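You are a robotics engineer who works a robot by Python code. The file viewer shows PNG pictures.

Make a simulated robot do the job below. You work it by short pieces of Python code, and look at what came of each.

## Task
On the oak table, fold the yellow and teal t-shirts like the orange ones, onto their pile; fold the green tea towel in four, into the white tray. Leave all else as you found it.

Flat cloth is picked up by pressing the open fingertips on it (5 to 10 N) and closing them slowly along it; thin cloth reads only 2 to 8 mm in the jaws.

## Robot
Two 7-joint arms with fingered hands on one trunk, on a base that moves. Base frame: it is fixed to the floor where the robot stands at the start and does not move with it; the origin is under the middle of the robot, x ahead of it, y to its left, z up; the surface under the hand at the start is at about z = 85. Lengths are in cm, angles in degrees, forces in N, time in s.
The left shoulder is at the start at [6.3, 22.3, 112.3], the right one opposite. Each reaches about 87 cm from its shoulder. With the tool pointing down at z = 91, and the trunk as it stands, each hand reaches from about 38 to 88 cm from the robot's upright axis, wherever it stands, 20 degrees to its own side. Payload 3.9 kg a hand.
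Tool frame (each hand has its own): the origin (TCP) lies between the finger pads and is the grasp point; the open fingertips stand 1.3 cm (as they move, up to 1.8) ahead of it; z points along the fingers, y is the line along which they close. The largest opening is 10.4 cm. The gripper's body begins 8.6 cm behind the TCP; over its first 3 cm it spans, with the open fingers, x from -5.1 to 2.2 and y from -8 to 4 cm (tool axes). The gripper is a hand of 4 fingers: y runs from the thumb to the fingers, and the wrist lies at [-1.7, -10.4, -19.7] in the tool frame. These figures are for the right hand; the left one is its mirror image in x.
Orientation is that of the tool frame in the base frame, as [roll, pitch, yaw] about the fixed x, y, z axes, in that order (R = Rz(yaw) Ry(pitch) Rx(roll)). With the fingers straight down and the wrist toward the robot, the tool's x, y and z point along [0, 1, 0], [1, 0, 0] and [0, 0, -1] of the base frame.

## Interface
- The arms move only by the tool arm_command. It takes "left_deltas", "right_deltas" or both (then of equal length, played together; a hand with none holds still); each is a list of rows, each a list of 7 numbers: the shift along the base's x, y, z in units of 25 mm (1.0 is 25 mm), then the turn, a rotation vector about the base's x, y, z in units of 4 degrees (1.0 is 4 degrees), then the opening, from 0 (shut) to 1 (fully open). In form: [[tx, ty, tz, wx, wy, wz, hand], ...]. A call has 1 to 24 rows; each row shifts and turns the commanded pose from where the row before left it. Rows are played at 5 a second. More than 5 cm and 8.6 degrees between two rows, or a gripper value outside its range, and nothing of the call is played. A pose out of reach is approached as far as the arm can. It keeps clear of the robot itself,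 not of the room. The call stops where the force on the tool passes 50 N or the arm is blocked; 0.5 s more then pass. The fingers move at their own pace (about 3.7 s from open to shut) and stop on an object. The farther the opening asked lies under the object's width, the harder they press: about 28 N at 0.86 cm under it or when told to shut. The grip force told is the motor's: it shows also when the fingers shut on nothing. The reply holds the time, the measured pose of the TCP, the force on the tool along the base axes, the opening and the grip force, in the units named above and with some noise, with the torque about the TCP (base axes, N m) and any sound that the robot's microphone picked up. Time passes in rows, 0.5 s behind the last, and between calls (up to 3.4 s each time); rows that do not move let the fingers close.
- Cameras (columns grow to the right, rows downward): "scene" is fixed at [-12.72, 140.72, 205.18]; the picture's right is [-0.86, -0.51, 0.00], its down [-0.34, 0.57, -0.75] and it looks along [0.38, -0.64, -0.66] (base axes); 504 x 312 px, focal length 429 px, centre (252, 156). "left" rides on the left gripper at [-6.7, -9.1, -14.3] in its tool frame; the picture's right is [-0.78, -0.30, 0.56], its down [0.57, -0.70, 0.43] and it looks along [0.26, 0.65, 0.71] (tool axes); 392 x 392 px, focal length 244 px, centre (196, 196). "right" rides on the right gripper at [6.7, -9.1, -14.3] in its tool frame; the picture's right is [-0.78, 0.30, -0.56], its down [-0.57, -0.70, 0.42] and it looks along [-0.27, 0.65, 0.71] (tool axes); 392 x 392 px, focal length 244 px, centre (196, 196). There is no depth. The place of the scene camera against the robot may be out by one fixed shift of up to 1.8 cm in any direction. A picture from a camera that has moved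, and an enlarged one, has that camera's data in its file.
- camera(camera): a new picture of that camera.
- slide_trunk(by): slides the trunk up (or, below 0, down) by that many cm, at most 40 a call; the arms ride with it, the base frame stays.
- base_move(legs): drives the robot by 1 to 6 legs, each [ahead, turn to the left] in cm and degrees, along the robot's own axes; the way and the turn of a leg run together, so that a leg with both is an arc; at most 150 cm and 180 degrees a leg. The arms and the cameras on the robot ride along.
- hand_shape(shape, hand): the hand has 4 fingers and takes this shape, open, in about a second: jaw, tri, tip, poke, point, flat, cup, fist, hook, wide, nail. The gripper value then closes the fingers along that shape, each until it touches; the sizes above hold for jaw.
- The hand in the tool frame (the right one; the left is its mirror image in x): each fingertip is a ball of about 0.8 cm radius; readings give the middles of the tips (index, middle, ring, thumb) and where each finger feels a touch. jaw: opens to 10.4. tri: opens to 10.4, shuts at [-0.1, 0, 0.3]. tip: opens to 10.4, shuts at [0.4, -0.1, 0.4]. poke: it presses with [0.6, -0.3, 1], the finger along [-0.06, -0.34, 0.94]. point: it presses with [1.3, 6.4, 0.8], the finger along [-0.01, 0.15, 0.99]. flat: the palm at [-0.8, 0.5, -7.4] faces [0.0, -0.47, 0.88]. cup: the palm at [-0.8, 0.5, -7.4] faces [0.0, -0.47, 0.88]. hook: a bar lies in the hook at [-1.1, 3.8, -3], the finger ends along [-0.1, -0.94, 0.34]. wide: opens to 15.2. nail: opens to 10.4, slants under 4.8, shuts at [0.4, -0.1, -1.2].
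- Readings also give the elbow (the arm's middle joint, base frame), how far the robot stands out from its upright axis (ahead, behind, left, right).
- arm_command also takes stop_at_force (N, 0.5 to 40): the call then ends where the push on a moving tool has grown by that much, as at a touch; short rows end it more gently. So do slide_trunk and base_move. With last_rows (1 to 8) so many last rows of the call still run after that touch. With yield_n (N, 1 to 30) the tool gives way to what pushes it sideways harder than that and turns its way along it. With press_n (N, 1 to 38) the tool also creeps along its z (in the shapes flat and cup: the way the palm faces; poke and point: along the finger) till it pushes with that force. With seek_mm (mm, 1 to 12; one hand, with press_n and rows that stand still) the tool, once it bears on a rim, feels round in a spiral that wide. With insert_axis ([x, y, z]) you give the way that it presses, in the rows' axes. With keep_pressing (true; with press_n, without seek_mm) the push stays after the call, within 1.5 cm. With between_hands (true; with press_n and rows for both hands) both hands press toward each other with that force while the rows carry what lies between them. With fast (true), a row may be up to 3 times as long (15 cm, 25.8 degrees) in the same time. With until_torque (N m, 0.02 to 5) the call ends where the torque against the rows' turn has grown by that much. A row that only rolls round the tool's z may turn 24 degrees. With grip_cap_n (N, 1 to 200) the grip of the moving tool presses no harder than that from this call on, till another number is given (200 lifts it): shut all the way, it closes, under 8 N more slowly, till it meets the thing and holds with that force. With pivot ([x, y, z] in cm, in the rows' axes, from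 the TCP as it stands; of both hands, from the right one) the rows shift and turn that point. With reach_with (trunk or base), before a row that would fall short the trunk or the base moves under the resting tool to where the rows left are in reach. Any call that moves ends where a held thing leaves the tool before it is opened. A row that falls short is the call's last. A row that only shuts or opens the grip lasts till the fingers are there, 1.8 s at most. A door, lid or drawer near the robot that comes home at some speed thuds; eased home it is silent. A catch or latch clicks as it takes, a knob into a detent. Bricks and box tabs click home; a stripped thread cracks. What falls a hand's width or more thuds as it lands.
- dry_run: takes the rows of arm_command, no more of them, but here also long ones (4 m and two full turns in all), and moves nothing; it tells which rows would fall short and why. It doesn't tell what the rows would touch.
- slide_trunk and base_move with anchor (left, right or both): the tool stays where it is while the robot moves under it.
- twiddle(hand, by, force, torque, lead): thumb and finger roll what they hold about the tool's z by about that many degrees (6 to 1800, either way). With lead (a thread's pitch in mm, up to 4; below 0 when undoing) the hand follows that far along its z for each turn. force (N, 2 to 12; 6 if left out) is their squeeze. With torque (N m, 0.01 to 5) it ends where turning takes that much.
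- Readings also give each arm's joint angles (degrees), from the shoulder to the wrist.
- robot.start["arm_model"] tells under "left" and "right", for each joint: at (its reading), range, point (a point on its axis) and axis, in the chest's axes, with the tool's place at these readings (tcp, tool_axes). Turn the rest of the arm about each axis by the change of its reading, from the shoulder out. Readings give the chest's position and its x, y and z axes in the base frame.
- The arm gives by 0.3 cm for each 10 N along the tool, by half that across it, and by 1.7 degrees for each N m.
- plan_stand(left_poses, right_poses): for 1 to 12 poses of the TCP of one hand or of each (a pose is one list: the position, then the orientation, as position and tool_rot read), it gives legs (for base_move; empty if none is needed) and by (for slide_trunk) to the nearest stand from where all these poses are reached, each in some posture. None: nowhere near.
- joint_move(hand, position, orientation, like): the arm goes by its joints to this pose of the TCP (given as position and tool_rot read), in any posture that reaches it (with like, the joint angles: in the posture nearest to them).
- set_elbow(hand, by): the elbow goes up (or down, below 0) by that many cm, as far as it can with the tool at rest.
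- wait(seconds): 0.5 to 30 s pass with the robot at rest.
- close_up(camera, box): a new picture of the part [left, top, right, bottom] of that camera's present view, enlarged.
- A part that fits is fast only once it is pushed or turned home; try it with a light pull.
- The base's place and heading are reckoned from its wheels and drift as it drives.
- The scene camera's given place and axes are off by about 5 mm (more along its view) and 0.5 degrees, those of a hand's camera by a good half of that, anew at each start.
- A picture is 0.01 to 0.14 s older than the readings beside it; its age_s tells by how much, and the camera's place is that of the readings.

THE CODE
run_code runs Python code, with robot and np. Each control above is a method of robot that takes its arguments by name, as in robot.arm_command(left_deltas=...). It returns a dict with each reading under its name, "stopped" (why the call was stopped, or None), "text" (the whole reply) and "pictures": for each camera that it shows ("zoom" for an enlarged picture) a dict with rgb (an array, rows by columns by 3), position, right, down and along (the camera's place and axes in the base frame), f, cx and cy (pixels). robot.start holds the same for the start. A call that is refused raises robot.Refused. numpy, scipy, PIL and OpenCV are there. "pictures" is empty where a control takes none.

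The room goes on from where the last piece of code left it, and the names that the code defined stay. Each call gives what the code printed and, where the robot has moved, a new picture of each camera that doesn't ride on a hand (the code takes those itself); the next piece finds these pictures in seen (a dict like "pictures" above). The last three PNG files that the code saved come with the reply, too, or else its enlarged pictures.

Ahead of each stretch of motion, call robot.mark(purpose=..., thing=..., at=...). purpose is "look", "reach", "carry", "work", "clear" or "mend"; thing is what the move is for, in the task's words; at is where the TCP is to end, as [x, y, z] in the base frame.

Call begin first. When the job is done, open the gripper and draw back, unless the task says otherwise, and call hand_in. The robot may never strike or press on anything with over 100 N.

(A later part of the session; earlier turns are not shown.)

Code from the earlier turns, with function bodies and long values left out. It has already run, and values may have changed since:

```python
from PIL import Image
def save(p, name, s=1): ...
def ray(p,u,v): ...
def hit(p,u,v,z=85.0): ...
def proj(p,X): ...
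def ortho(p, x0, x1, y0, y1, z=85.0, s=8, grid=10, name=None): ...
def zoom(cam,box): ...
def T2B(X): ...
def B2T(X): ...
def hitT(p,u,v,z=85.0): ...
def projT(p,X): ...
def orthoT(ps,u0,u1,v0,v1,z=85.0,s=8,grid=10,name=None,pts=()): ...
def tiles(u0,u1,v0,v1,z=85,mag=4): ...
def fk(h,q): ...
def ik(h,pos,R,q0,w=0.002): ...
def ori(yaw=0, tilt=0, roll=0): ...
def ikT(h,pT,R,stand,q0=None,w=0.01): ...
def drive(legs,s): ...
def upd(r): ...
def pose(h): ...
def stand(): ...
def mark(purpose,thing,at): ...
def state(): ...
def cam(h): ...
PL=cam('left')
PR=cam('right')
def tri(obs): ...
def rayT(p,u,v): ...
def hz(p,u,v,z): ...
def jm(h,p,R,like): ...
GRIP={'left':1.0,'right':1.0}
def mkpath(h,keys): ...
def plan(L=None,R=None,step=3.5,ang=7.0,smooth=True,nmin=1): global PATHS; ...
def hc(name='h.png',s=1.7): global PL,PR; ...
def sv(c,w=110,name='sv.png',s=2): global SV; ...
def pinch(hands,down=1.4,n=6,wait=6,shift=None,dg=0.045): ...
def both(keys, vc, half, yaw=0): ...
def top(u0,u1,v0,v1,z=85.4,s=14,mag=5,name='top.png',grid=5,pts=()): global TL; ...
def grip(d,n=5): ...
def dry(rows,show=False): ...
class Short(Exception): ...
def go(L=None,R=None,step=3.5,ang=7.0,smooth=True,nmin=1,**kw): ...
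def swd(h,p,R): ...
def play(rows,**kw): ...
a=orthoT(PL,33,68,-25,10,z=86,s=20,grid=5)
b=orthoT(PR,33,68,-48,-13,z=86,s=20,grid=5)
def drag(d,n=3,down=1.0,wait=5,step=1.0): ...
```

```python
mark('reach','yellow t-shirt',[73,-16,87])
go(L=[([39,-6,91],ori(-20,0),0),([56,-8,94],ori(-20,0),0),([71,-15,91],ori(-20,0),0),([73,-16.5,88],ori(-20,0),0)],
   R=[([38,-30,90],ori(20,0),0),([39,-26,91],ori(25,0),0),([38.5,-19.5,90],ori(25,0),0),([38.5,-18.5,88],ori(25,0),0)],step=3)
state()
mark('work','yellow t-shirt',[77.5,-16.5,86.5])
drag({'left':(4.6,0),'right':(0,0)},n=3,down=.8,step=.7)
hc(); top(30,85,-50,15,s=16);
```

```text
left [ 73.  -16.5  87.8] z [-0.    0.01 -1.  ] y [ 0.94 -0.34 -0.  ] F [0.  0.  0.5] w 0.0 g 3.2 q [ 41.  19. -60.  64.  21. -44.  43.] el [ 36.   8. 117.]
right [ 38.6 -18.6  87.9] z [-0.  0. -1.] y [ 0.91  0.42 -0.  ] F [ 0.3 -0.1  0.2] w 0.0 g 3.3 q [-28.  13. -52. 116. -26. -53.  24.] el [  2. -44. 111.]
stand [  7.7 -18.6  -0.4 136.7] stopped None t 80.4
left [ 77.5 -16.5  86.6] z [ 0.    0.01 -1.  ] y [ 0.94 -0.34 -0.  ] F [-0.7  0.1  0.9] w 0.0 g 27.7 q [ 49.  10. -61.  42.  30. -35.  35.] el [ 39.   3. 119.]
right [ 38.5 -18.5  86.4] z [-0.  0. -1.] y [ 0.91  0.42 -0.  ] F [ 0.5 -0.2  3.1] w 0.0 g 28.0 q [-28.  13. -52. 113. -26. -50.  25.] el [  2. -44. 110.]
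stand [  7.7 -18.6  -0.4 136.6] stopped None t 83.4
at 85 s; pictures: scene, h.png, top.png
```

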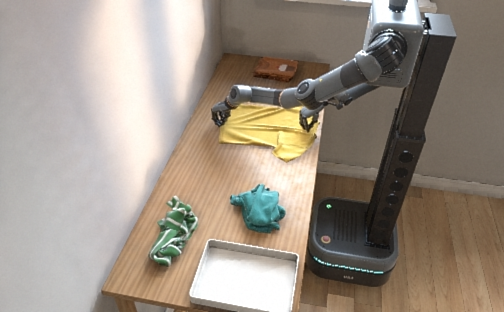

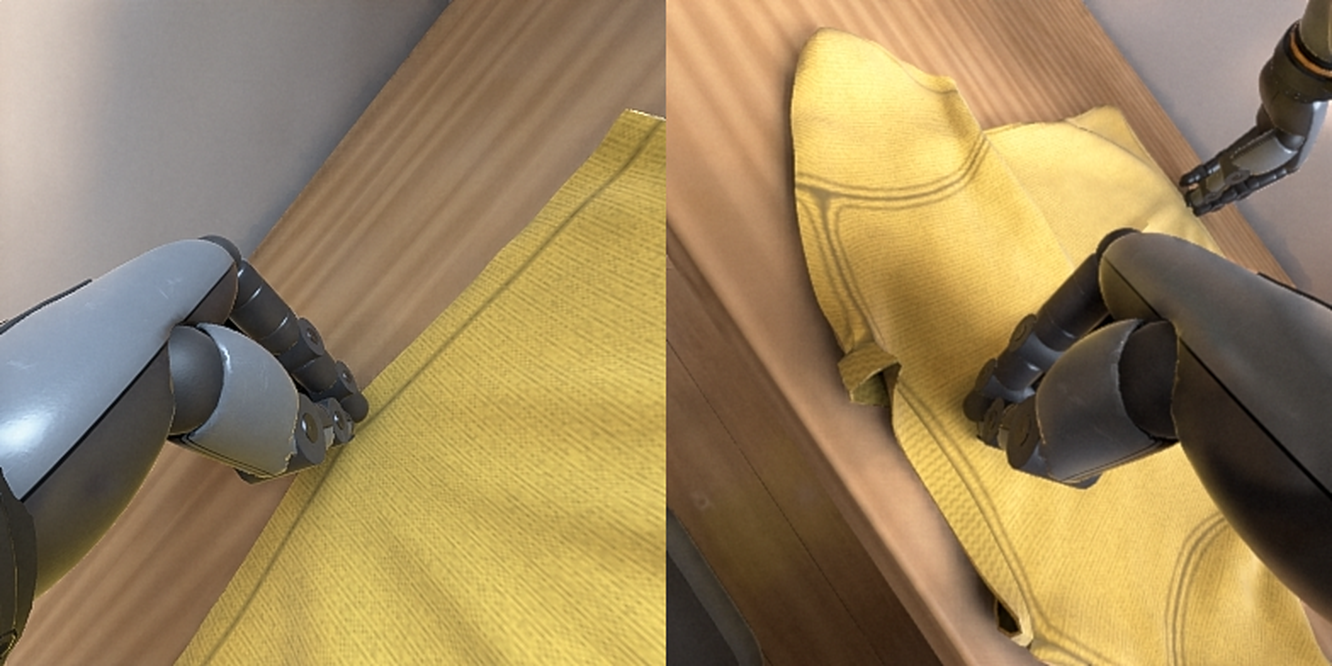

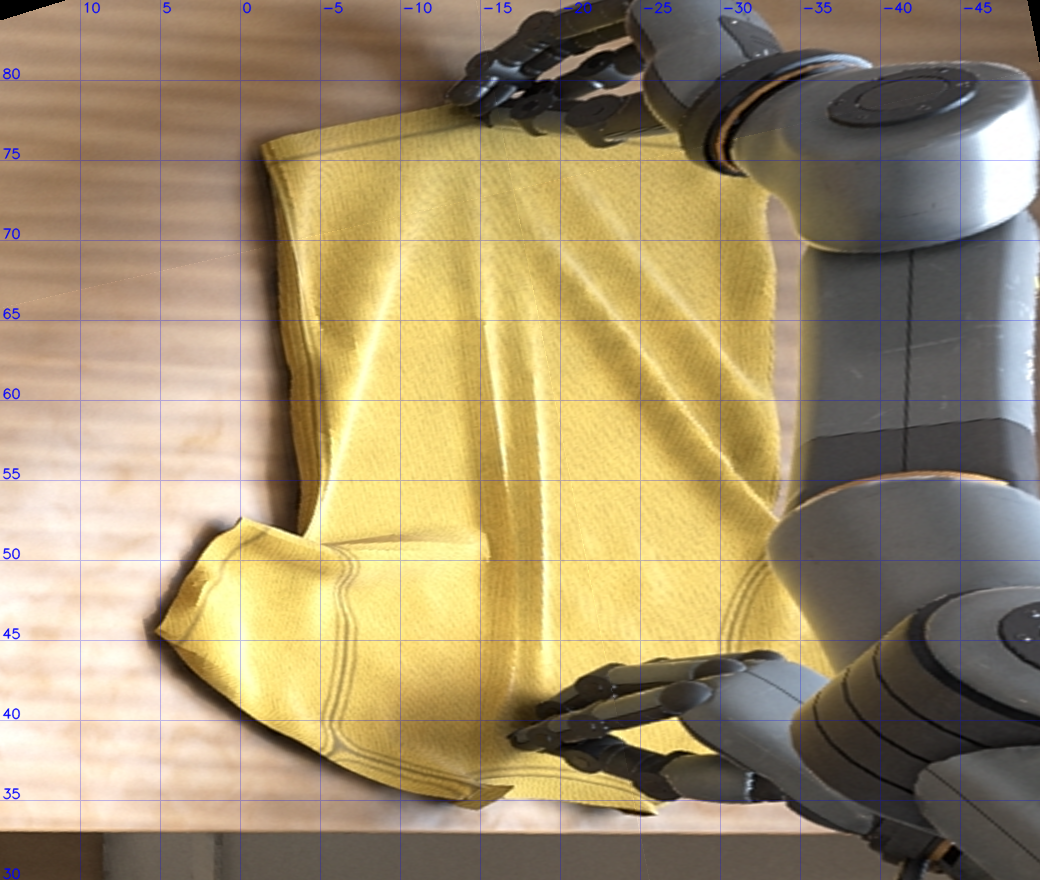

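```python
mark('reach','yellow t-shirt',[74.5,-3.3,87])
go(L=[([77,-15,90],ori(-20,0),.15),([75.5,-6,92],ori(-12,0),.42),([74.6,-3.3,88.5],ori(-10,0),.42)],
   R=[([39,-17.5,90],ori(28,0),0),([41.5,-9,91.5],ori(40,0),0),([42.3,-6.5,88.5],ori(45,0),0)],step=2.2)
state(); hc(); top(30,85,-50,15,s=16);
```

```text
left [74.5 -3.2 88.4] z [ 0.   -0.01 -1.  ] y [ 0.98 -0.18  0.  ] F [ 0.1  0.1 -0.2] w 4.15 g 0.0 q [ 35.  31. -53.  71.  24. -43.  42.] el [ 34.  15. 117.]
right [42.3 -6.6 88.3] z [-0.  0. -1.] y [0.71 0.7  0.  ] F [ 0.2 -0.3  0.3] w 0.0 g 3.1 q [  2.  12. -66. 103.  -8. -58.  26.] el [ 17. -44. 108.]
stand [  7.7 -18.6  -0.4 136.6] stopped None t 87.2
at 87 s; pictures: scene, h.png, top.png
```

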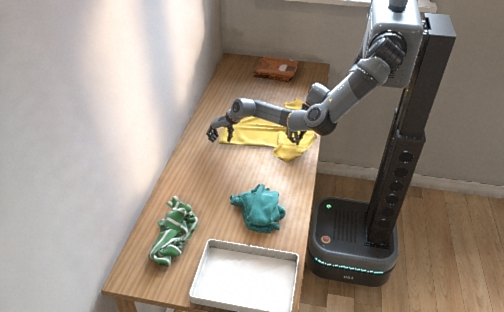

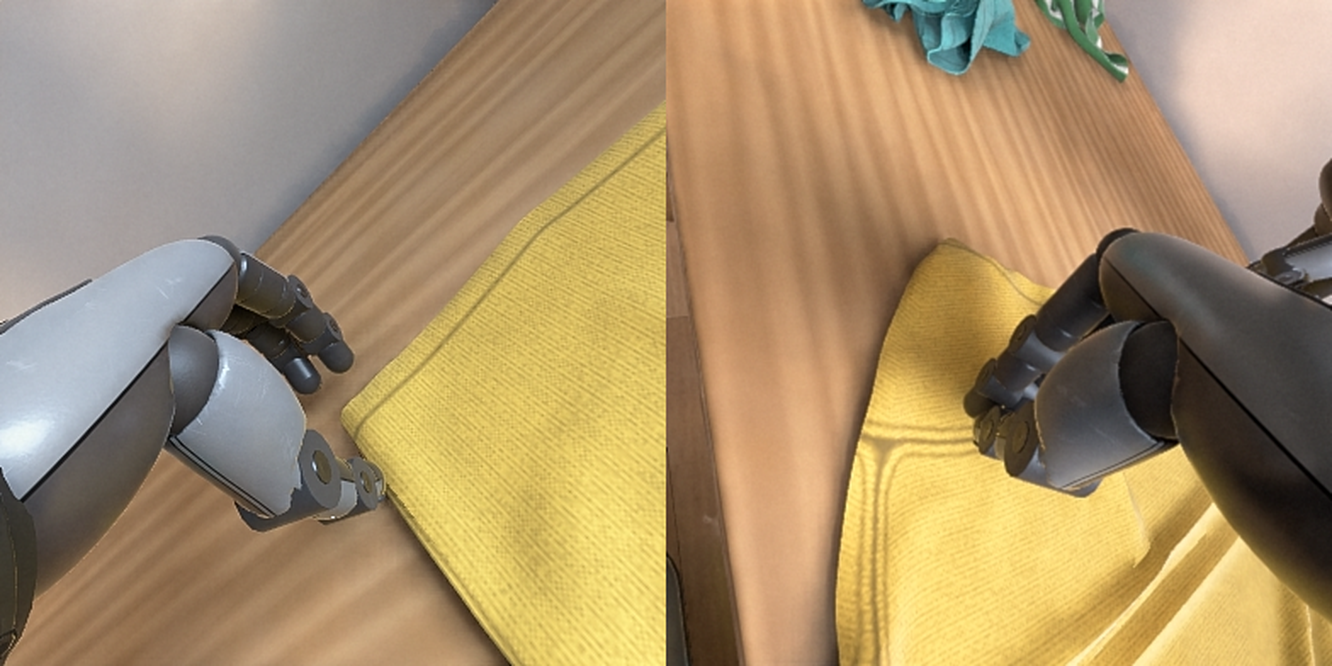

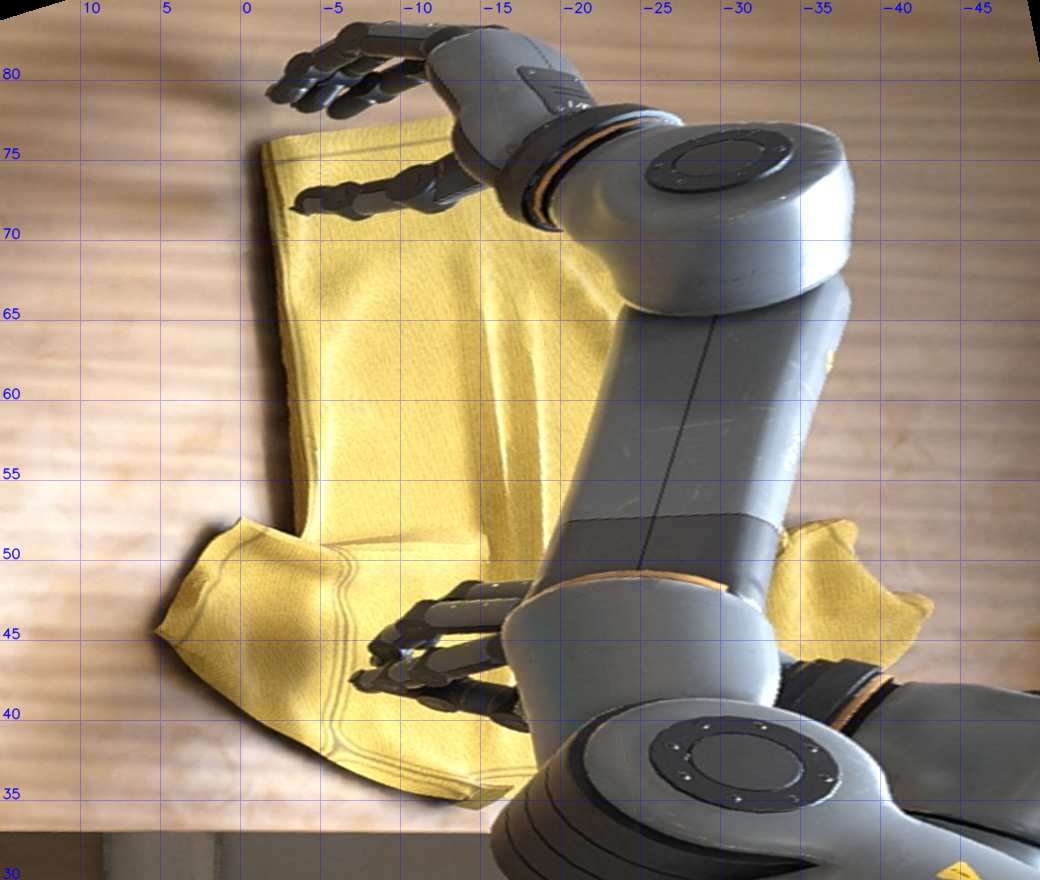

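```python
def pinch(hands,down=1.4,n=6,wait=5,shift=None,dg=0.045,pre=None):
    rows={}
    N=max(int(np.ceil(GRIP[h]/dg)) for h in hands)
    for h in hands:
        g=GRIP[h]; z=pose(h)[1][:,2]
        dn=down[h] if isinstance(down,dict) else down
        d=z*dn+(np.array(pre[h],float) if pre and h in pre else 0)
        rr=[list(T2B(d)/2/2.5)+[0,0,0,g]]*2+[[0,0,0,0,0,0,g]]*wait
        sh=T2B(shift[h])/N/2.5 if shift and h in shift else np.zeros(3)
        rr+=[list(sh)+[0,0,0,g*(1-(i+1)/N)] for i in range(N)]+[[0,0,0,0,0,0,0]]*3
        rows[h]=np.array(rr,float)
    r=play(rows,press_n=n); state(); return r
pinch(['left','right'],down=1.3,pre={'left':[0,-.7,0]})
mark('work','yellow t-shirt',[77,-2.5,87.3])
go(L=[([75,-3.7,87.3],None),([77,-2.6,87.5],None)],step=.7)
state(); hc(); top(30,85,-50,15,s=16);
```

```text
left [74.6 -4.  86.4] z [ 0.01 -0.01 -1.  ] y [ 0.98 -0.18  0.01] F [-1.1  0.2  5.8] w 0.55 g 27.6 q [ 35.  28. -54.  66.  23. -40.  42.] el [ 34.  13. 116.]
right [42.3 -6.5 86.4] z [ 0.  0. -1.] y [0.71 0.7  0.01] F [ 0.9 -1.5  7.1] w 0.0 g 28.0 q [  2.  12. -66.  99.  -9. -55.  27.] el [ 17. -44. 108.]
stand [  7.7 -18.6  -0.4 136.6] stopped None t 92.9
left [76.9 -2.6 87.1] z [ 0.   -0.01 -1.  ] y [ 0.98 -0.18  0.  ] F [-2.  -0.7  0. ] w 0.38 g 27.6 q [ 39.  28. -53.  60.  28. -38.  38.] el [ 36.  13. 117.]
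right [42.4 -6.5 86.4] z [ 0.  0. -1.] y [0.71 0.7  0.01] F [ 0.9 -1.2  7.1] w 0.0 g 27.8 q [  2.  12. -66.  99.  -9. -55.  27.] el [ 17. -44. 108.]
stand [  7.7 -18.6  -0.4 136.6] stopped None t 94.4
at 95 s; pictures: scene, h.png, top.png
```

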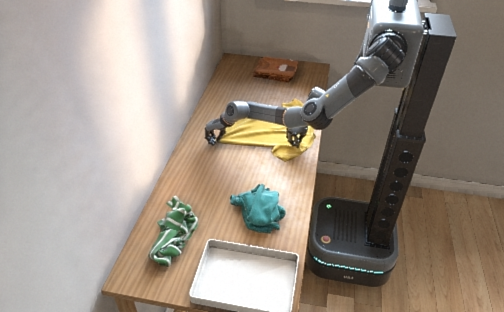

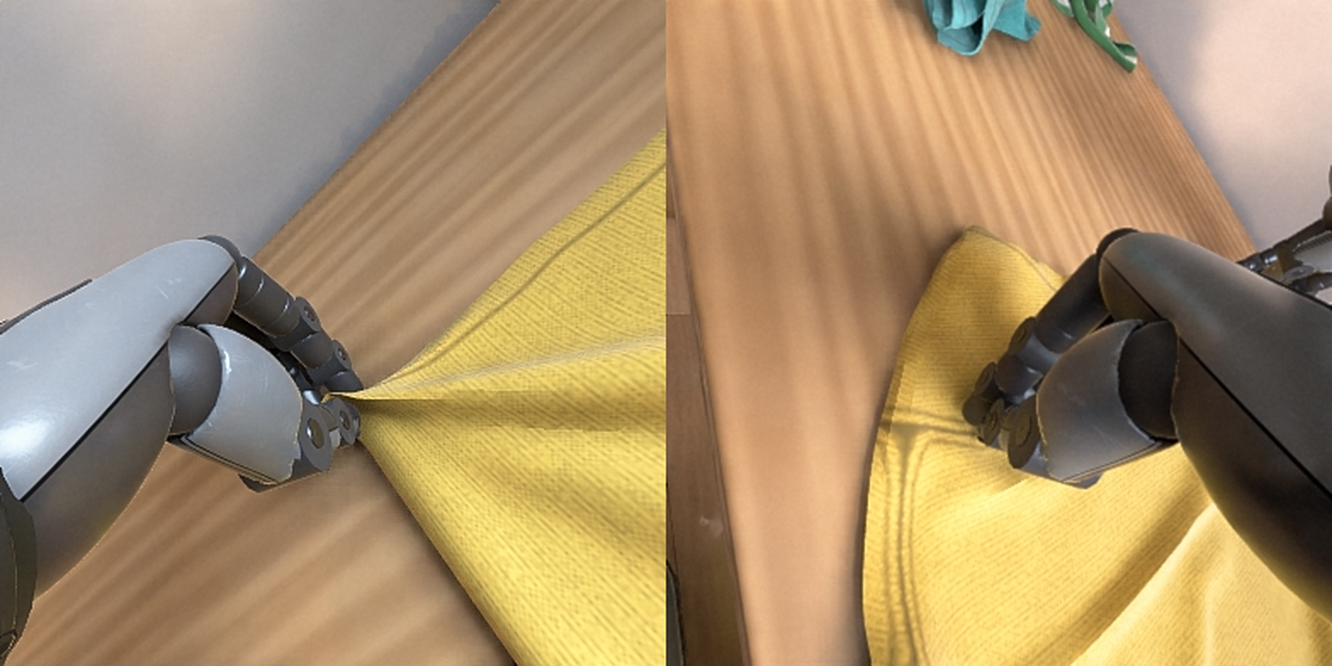

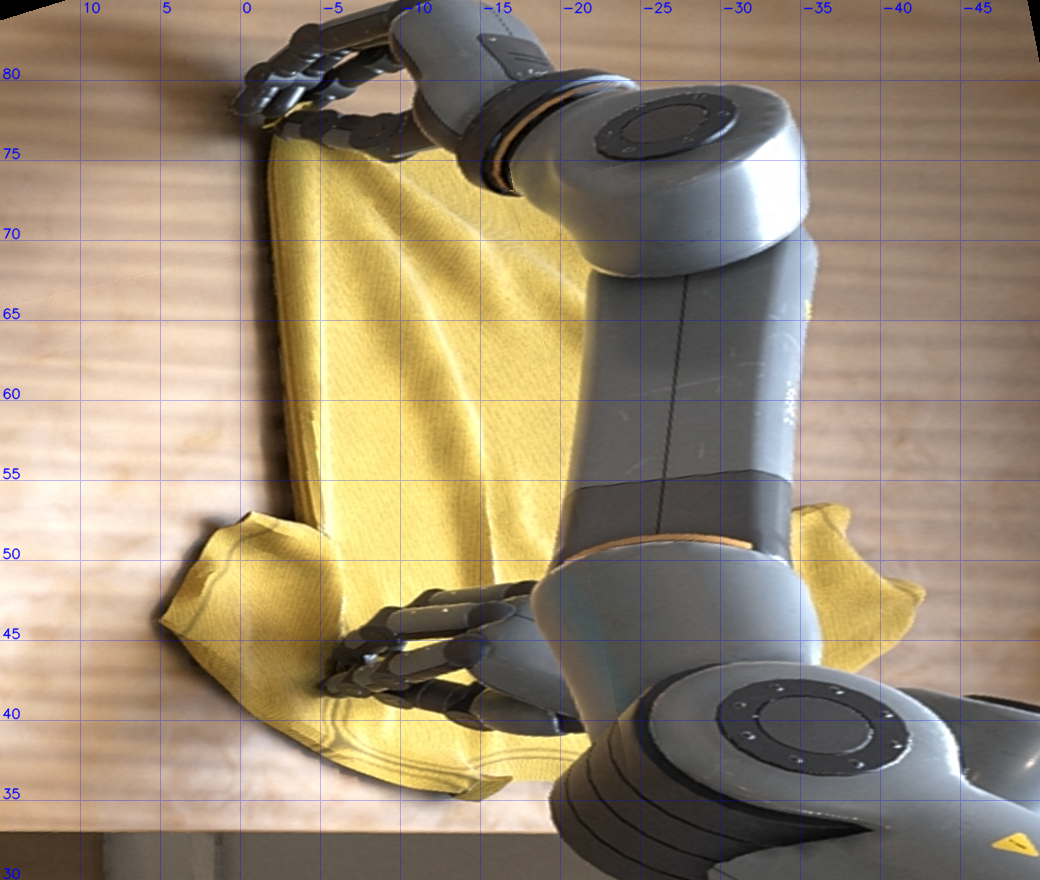

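```python
mark('reach','yellow t-shirt',[45.6,3,86.5])
go(L=[([76.3,-2.6,87.2],None),([76.3,-2.6,87.2],None),([76.3,-2.6,87.2],None)],R=[([42.5,-6,90],ori(47,0),.15),([45,1.5,91.5],ori(58,0),.42),([45.7,3.0,89],ori(60,0),.42)],step=1.8)
state(); hc(); sv([46,0,87],70);
```

```text
left [76.4 -2.5 87.2] z [ 0.   -0.01 -1.  ] y [ 0.98 -0.18  0.  ] F [0.4 0.3 0. ] w 0.38 g 28.1 q [ 38.  28. -53.  62.  27. -39.  39.] el [ 35.  13. 117.]
right [45.7  2.9 88.6] z [-0.01 -0.01 -1.  ] y [ 0.5   0.87 -0.01] F [ 0.2 -0.2  0.2] w 4.15 g 0.0 q [ 20.   0. -68.  85.   9. -56.  16.] el [ 25. -37. 110.]
stand [  7.7 -18.6  -0.4 136.6] stopped None t 96.8
at 97 s; pictures: scene, h.png, sv.png
```

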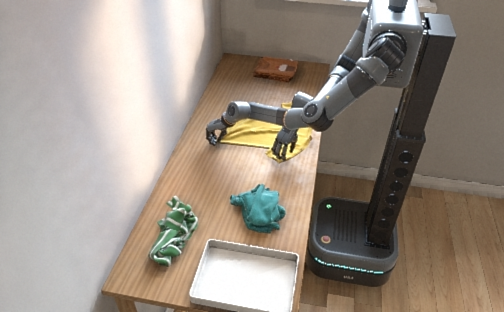

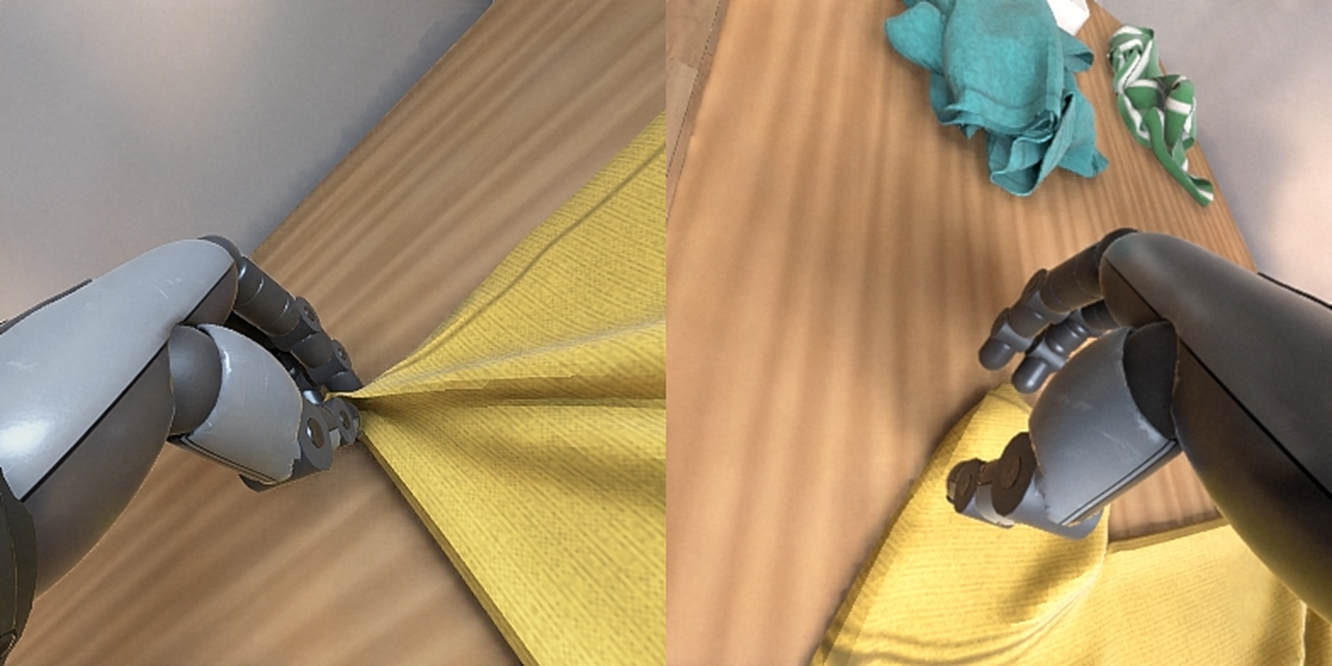

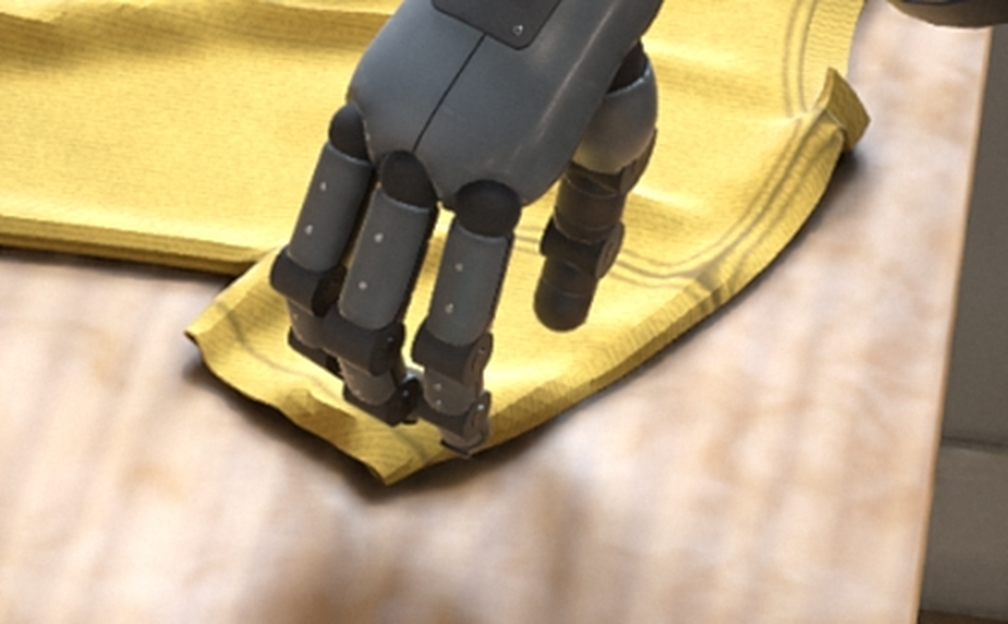

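```python
pinch(['right'],down=1.6)
mark('work','yellow t-shirt',[46,5.5,89])
go(L=[([76.3,-2.3,88],None),([76.5,-1.2,89],None)],R=[([45.8,3.5,88],None),([46,5.6,89],None)],step=1.0)
state(); hc(); top(30,85,-50,15,s=16);
```

```text
left [76.4 -2.6 87.2] z [ 0.   -0.01 -1.  ] y [ 0.98 -0.18  0.  ] F [ 0.   0.1 -0.1] w 0.38 g 27.7 q [ 38.  28. -53.  62.  27. -39.  39.] el [ 35.  13. 117.]
right [45.7  3.  86.2] z [ 0. -0. -1.] y [ 0.5   0.87 -0.  ] F [1.5 0.4 6.2] w 0.52 g 28.2 q [ 19.  -0. -69.  80.   8. -51.  16.] el [ 25. -37. 110.]
stand [  7.7 -18.6  -0.4 136.6] stopped None t 104.1
left [76.5 -1.1 88.9] z [ 0.   -0.01 -1.  ] y [ 0.98 -0.18  0.  ] F [ 0.2  0.  -0.3] w 0.38 g 28.3 q [ 37.  32. -52.  66.  29. -41.  37.] el [ 35.  15. 118.]
right [46.   5.6 88.7] z [-0. -0. -1.] y [ 0.5   0.87 -0.01] F [ 0.2 -0.2  0.3] w 0.29 g 27.8 q [ 25.  -3. -71.  79.  10. -54.  20.] el [ 27. -36. 111.]
stand [  7.7 -18.6  -0.4 136.6] stopped None t 105.5
at 106 s; pictures: scene, h.png, top.png
```

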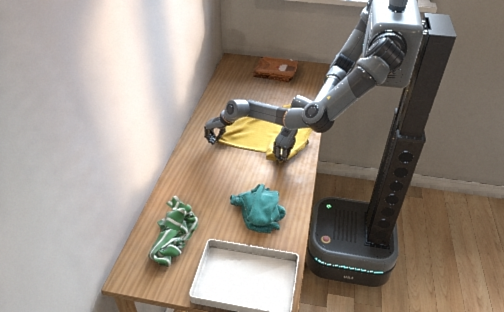

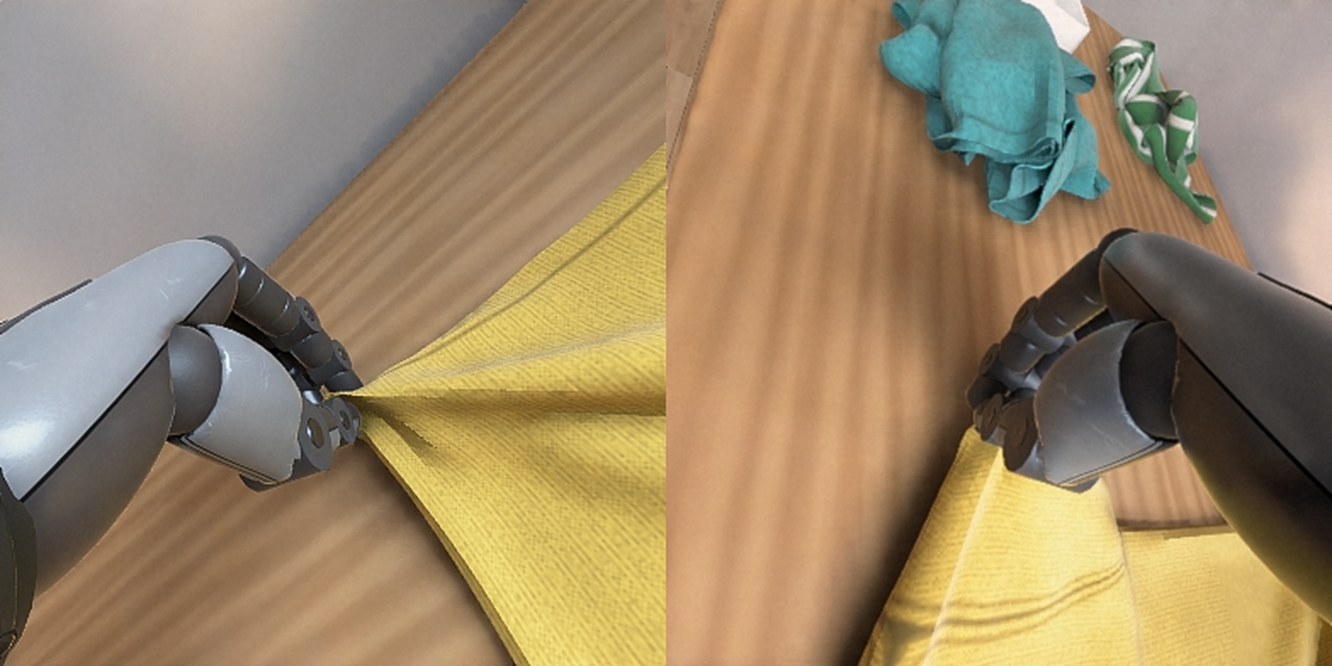

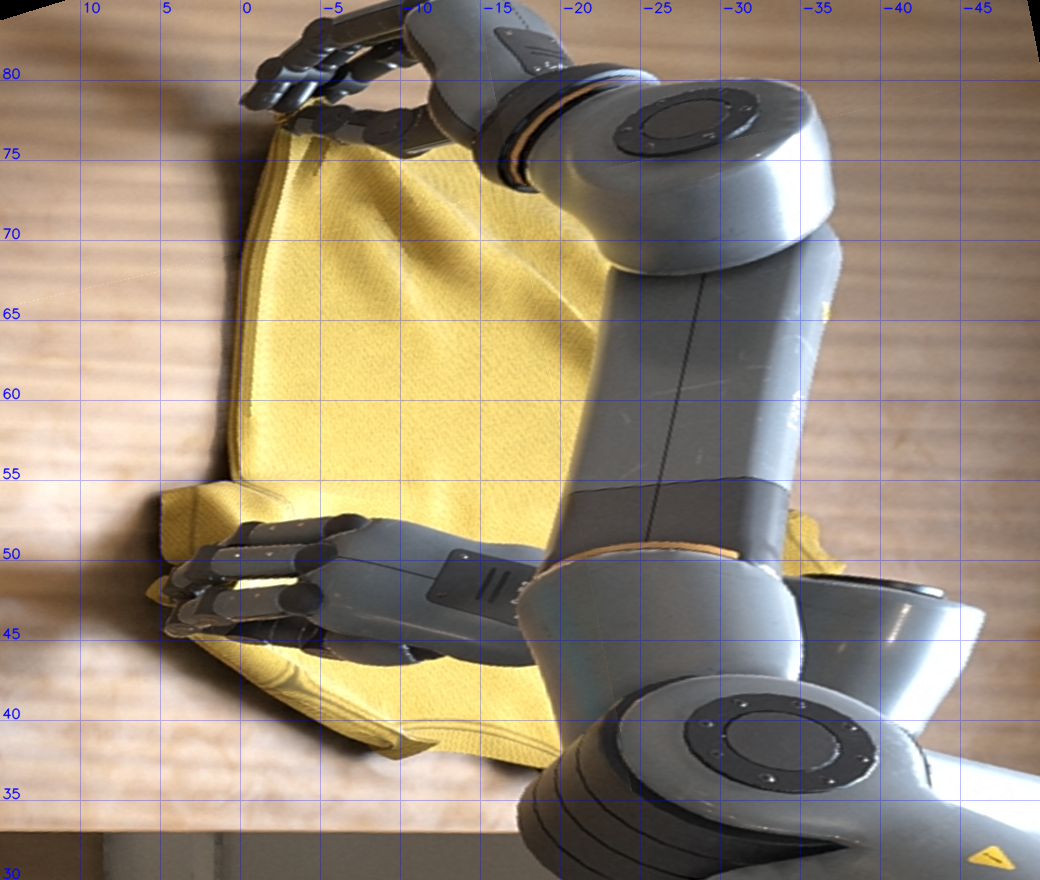

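```python
ths=np.radians([35,60,90,120,145,168])
Lk=[([76.4,-7.7+6.4*np.cos(t),87.2+6.3*np.sin(t)],ori(-10,0,20*t/ths[-1])) for t in ths]
Rk=[([46.3,-6.7+11.8*np.cos(t),86.6+11.3*np.sin(t)],ori(60,30*t/ths[-1])) for t in ths]
mark('work','yellow t-shirt',Rk[-1][0])
go(L=Lk,R=Rk,step=1.8)
state(); hc(); top(30,85,-50,15,s=16);
```

```text
left [ 76.4 -14.   88.5] z [ 0.06  0.34 -0.94] y [ 0.99 -0.17 -0.  ] F [0.  0.1 0.1] w 0.06 g 27.6 q [ 48.   8. -66.  46.   7. -55.  54.] el [ 38.   2. 118.]
right [ 46.2 -18.4  89. ] z [ 0.25  0.43 -0.87] y [0.43 0.75 0.5 ] F [ 0.4 -0.4  0.2] w 0.29 g 28.4 q [  2.  45. -61. 110.  19.  -4.   4.] el [ 16. -59. 114.]
stand [  7.7 -18.6  -0.4 136.6] stopped None t 109.9
at 110 s; pictures: scene, h.png, top.png
```

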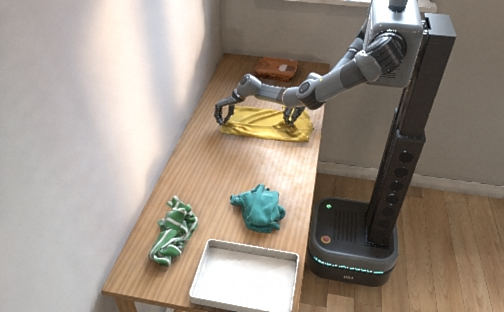

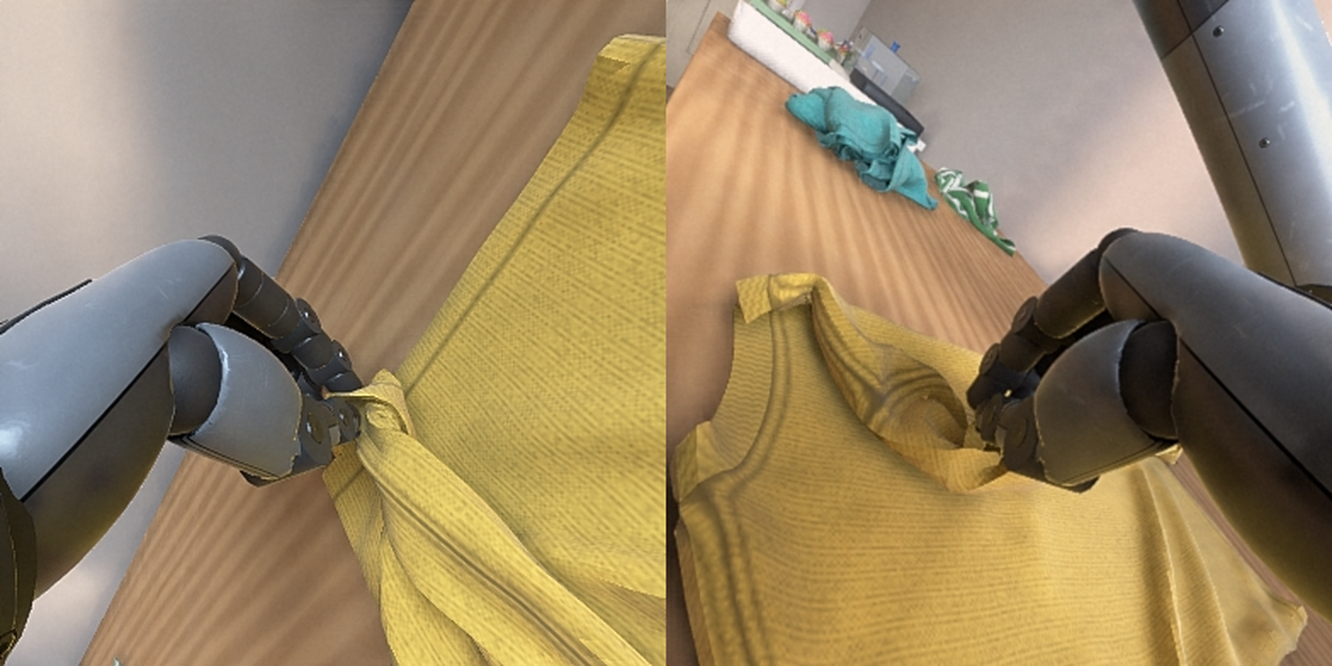

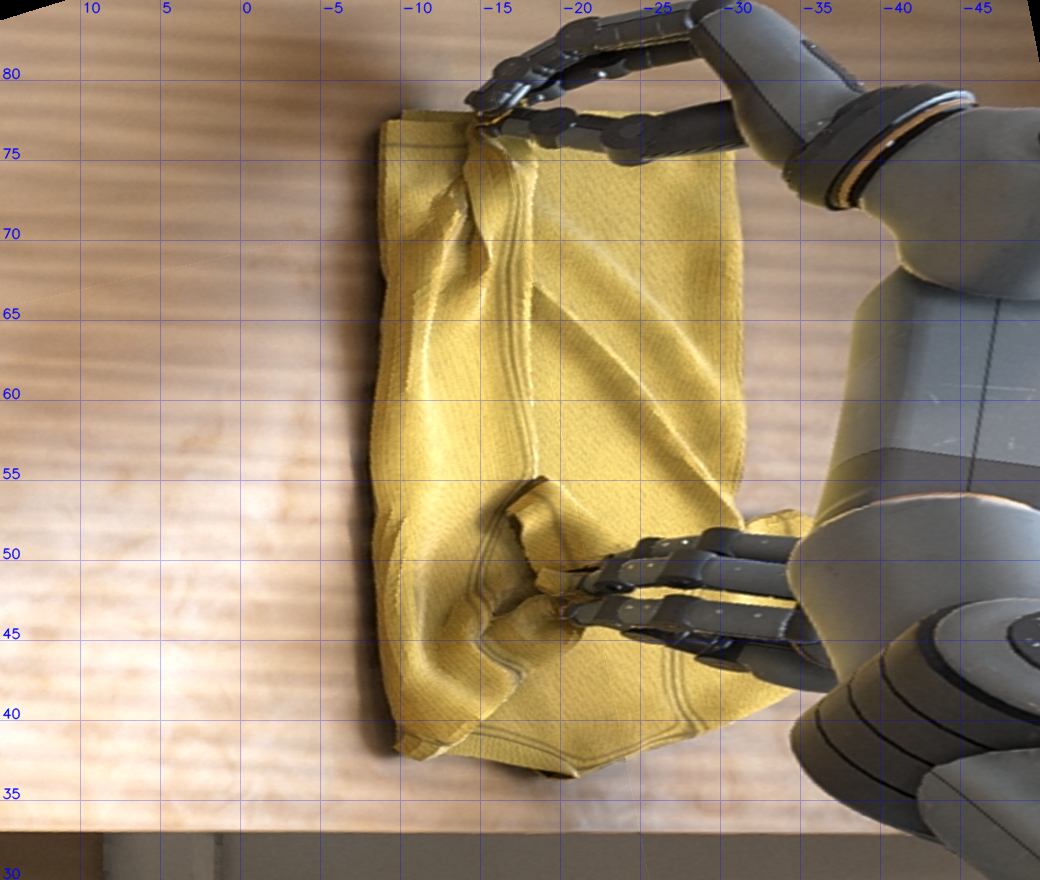

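```python
mark('mend','yellow t-shirt',[46,3,91])
go(L=[([76.4,-10,92.5],ori(-10,0,15)),([76.4,-5,92],ori(-10,0,15)),([76.4,-2,90],ori(-10,0,15))],
   R=[([46.3,-11,96],ori(65,35)),([46.3,-2,96],ori(70,35)),([46.3,4.5,91],ori(72,35))],step=2.2)
state(); hc(); top(30,85,-50,15,s=16);
```

```text
left [76.4 -2.  90. ] z [ 0.05  0.26 -0.96] y [ 0.98 -0.18  0.  ] F [0.5 0.1 0. ] w 0.06 g 28.0 q [ 39.  28. -58.  67.  13. -52.  45.] el [ 36.  13. 118.]
right [46.3  4.5 91. ] z [ 0.18  0.55 -0.82] y [0.26 0.78 0.58] F [ 0.4 -0.  -0.1] w 0.29 g 27.8 q [ 18.  14. -72.  88.  20.  -8.   2.] el [ 25. -44. 110.]
stand [  7.7 -18.6  -0.4 136.6] stopped None t 113.2
at 113 s; pictures: scene, h.png, top.png
```

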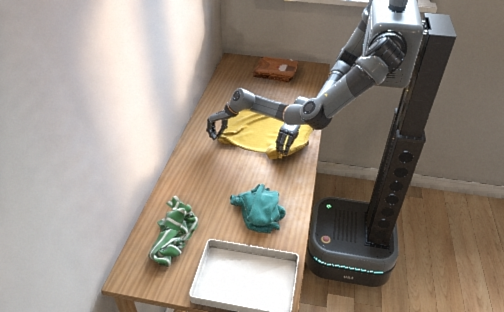

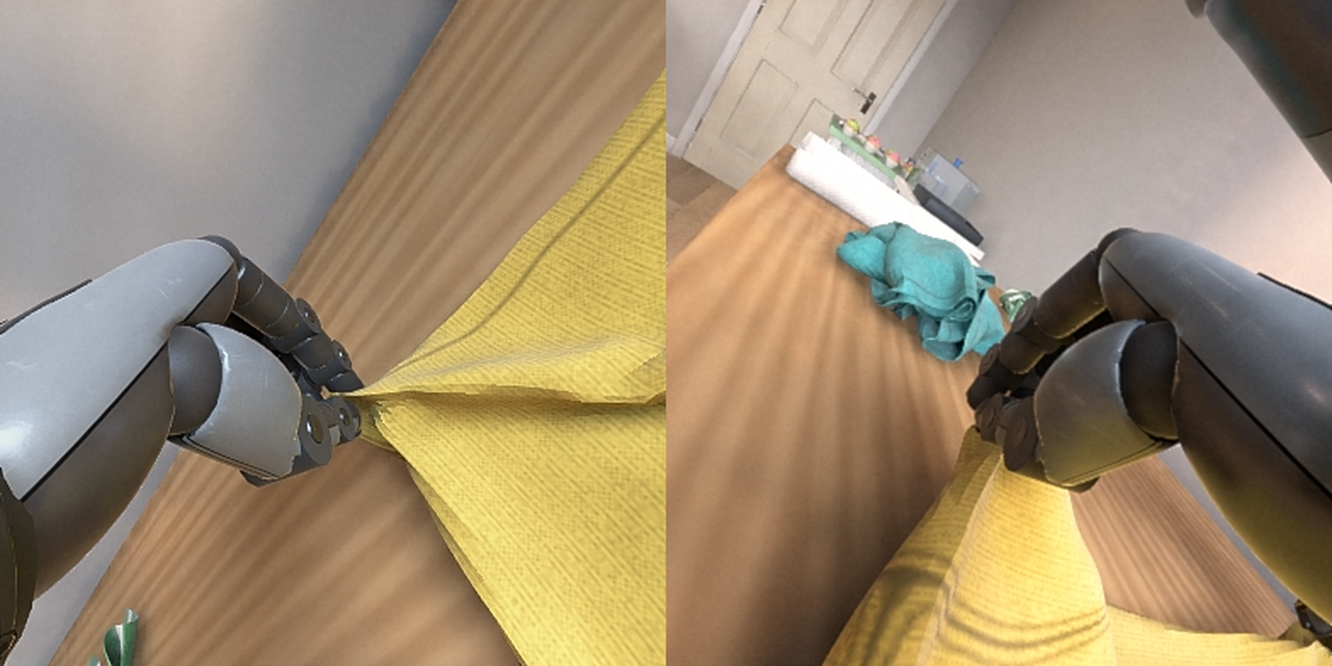

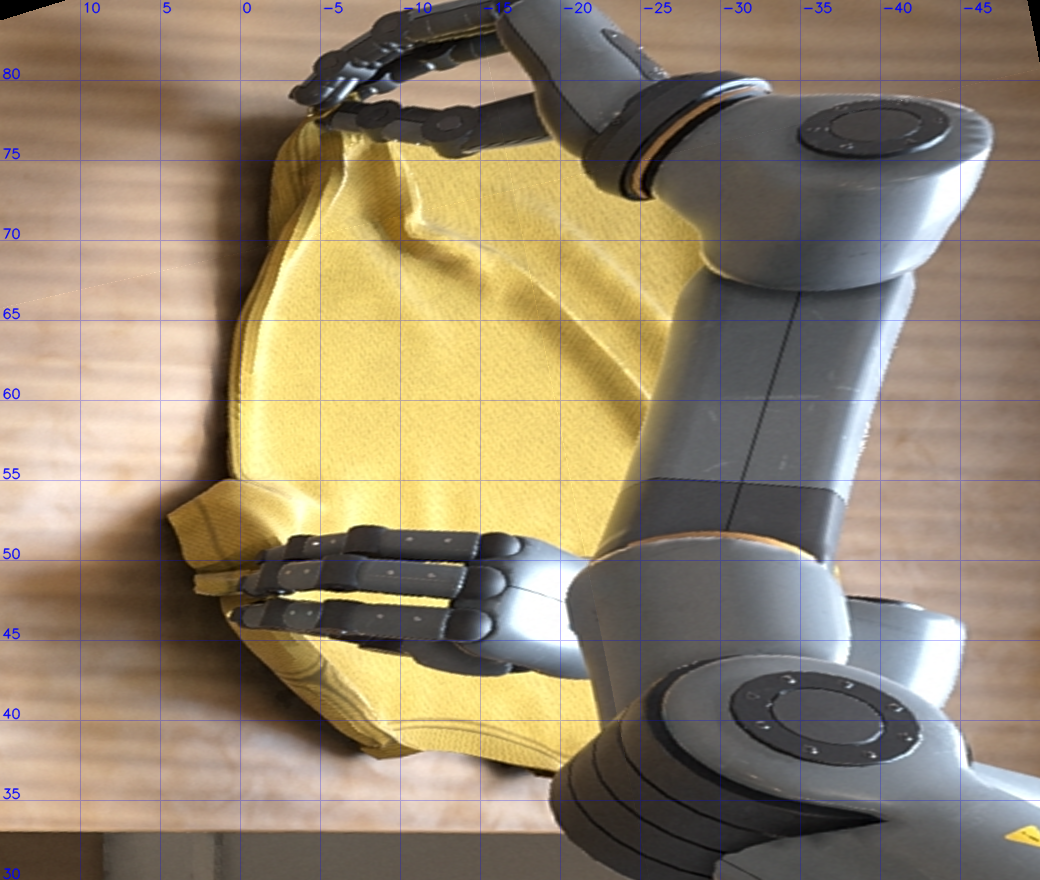

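```python
mark('work','yellow t-shirt',[46.3,-14,91])
go(L=[([76.6,-4.5,91.3],ori(-10,0,20)),([76.6,-8,91.5],ori(-10,0,24)),([76.6,-11.5,90],ori(-10,0,26))],
   R=[([46,-1,93.8],ori(72,45)),([46,-7.5,94.3],ori(72,50)),([46,-14,92],ori(72,50))],step=1.8)
state(); hc(); top(30,85,-50,15,s=16);
```

```text
left [ 76.7 -11.6  89.9] z [ 0.08  0.43 -0.9 ] y [ 0.98 -0.18 -0.  ] F [ 0.1  0.4 -0.3] w 0.06 g 27.7 q [ 48.  11. -66.  50.   5. -59.  52.] el [ 38.   3. 118.]
right [ 46. -14.  92.] z [ 0.24  0.73 -0.65] y [0.2  0.61 0.76] F [ 0.3 -0.   0.3] w 0.29 g 28.2 q [ 16.  45. -76.  98.  21.  28.   7.] el [ 23. -59. 115.]
stand [  7.7 -18.6  -0.4 136.6] stopped None t 116.7
at 117 s; pictures: scene, h.png, top.png
```

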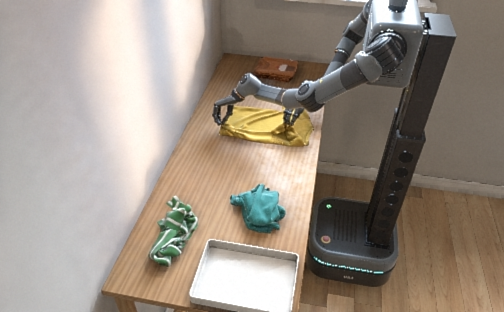

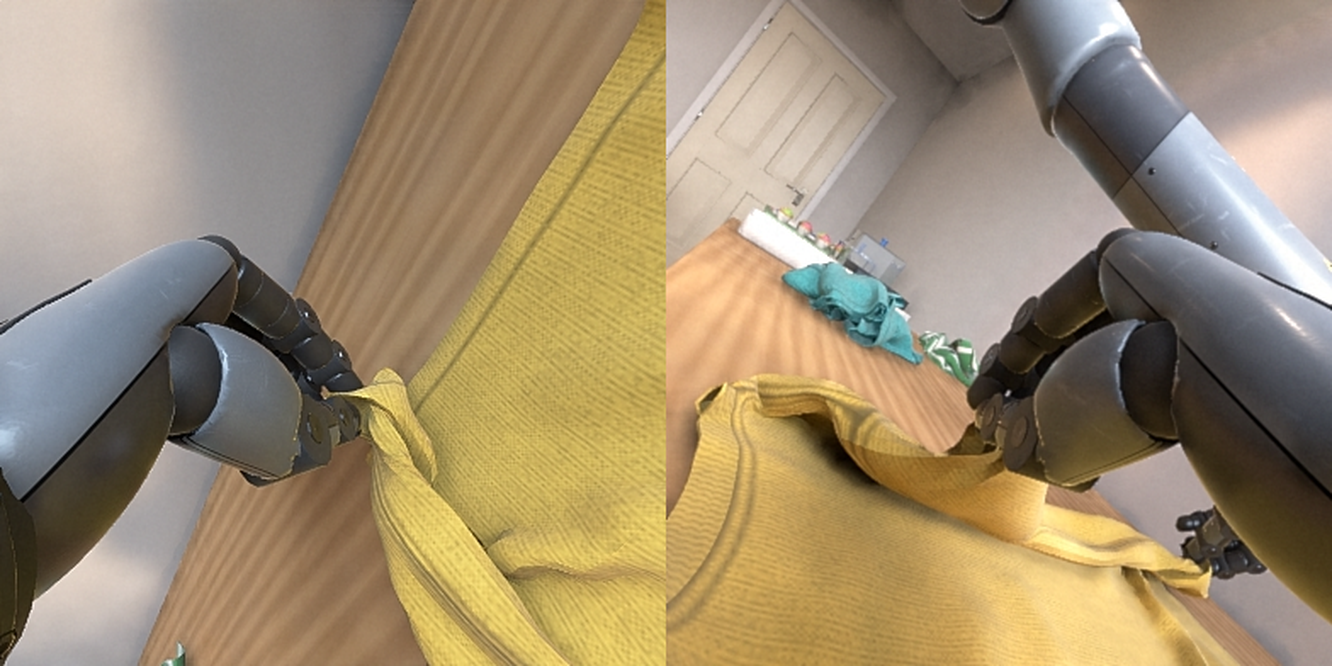

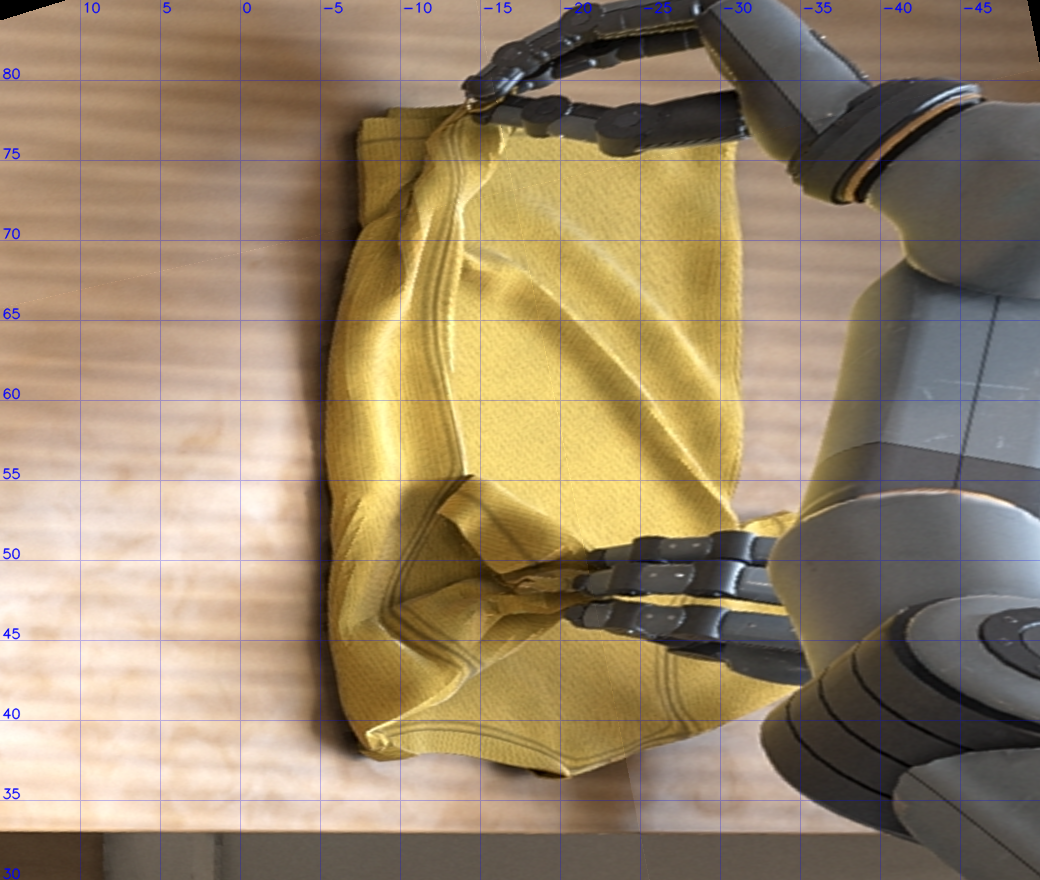

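```python
go(L=[([76.7,-12.6,88.4],ori(-10,0,26))],R=[([45.8,-17.8,89.2],ori(72,38))],step=1.2)
mark('clear','yellow t-shirt',[50,-35,98])
grip({'left':.33,'right':.33},1)
go(L=[([77.3,-14,91.5],ori(-10,0,22),.36),([70,-8,98],ori(-15,0,8),.4),([58,2,101],ori(-25,0,0),.4)],
   R=[([45.8,-20.5,92],ori(68,34),.36),([48,-30,97],ori(45,15),.4),([56,-42,99],ori(20,0),.42)],step=3)
state(); hc(); top(30,85,-50,15,s=16);
```

```text
left [ 57.9   2.  101. ] z [ 0.  0. -1.] y [ 0.91 -0.42  0.  ] F [-0.3  0.1 -0.1] w 4.18 g 0.2 q [  9.  64. -36. 126.  35. -53.  33.] el [ 21.  29. 123.]
right [ 56. -42.  99.] z [-0. -0. -1.] y [ 0.94  0.34 -0.  ] F [ 0.5 -0.1 -0.2] w 4.12 g 0.1 q [  4.  66. -35. 126.  31. -50.  37.] el [ 18. -66. 124.]
stand [  7.7 -18.6  -0.4 136.5] stopped None t 122.5
at 123 s; pictures: scene, h.png, top.png
```

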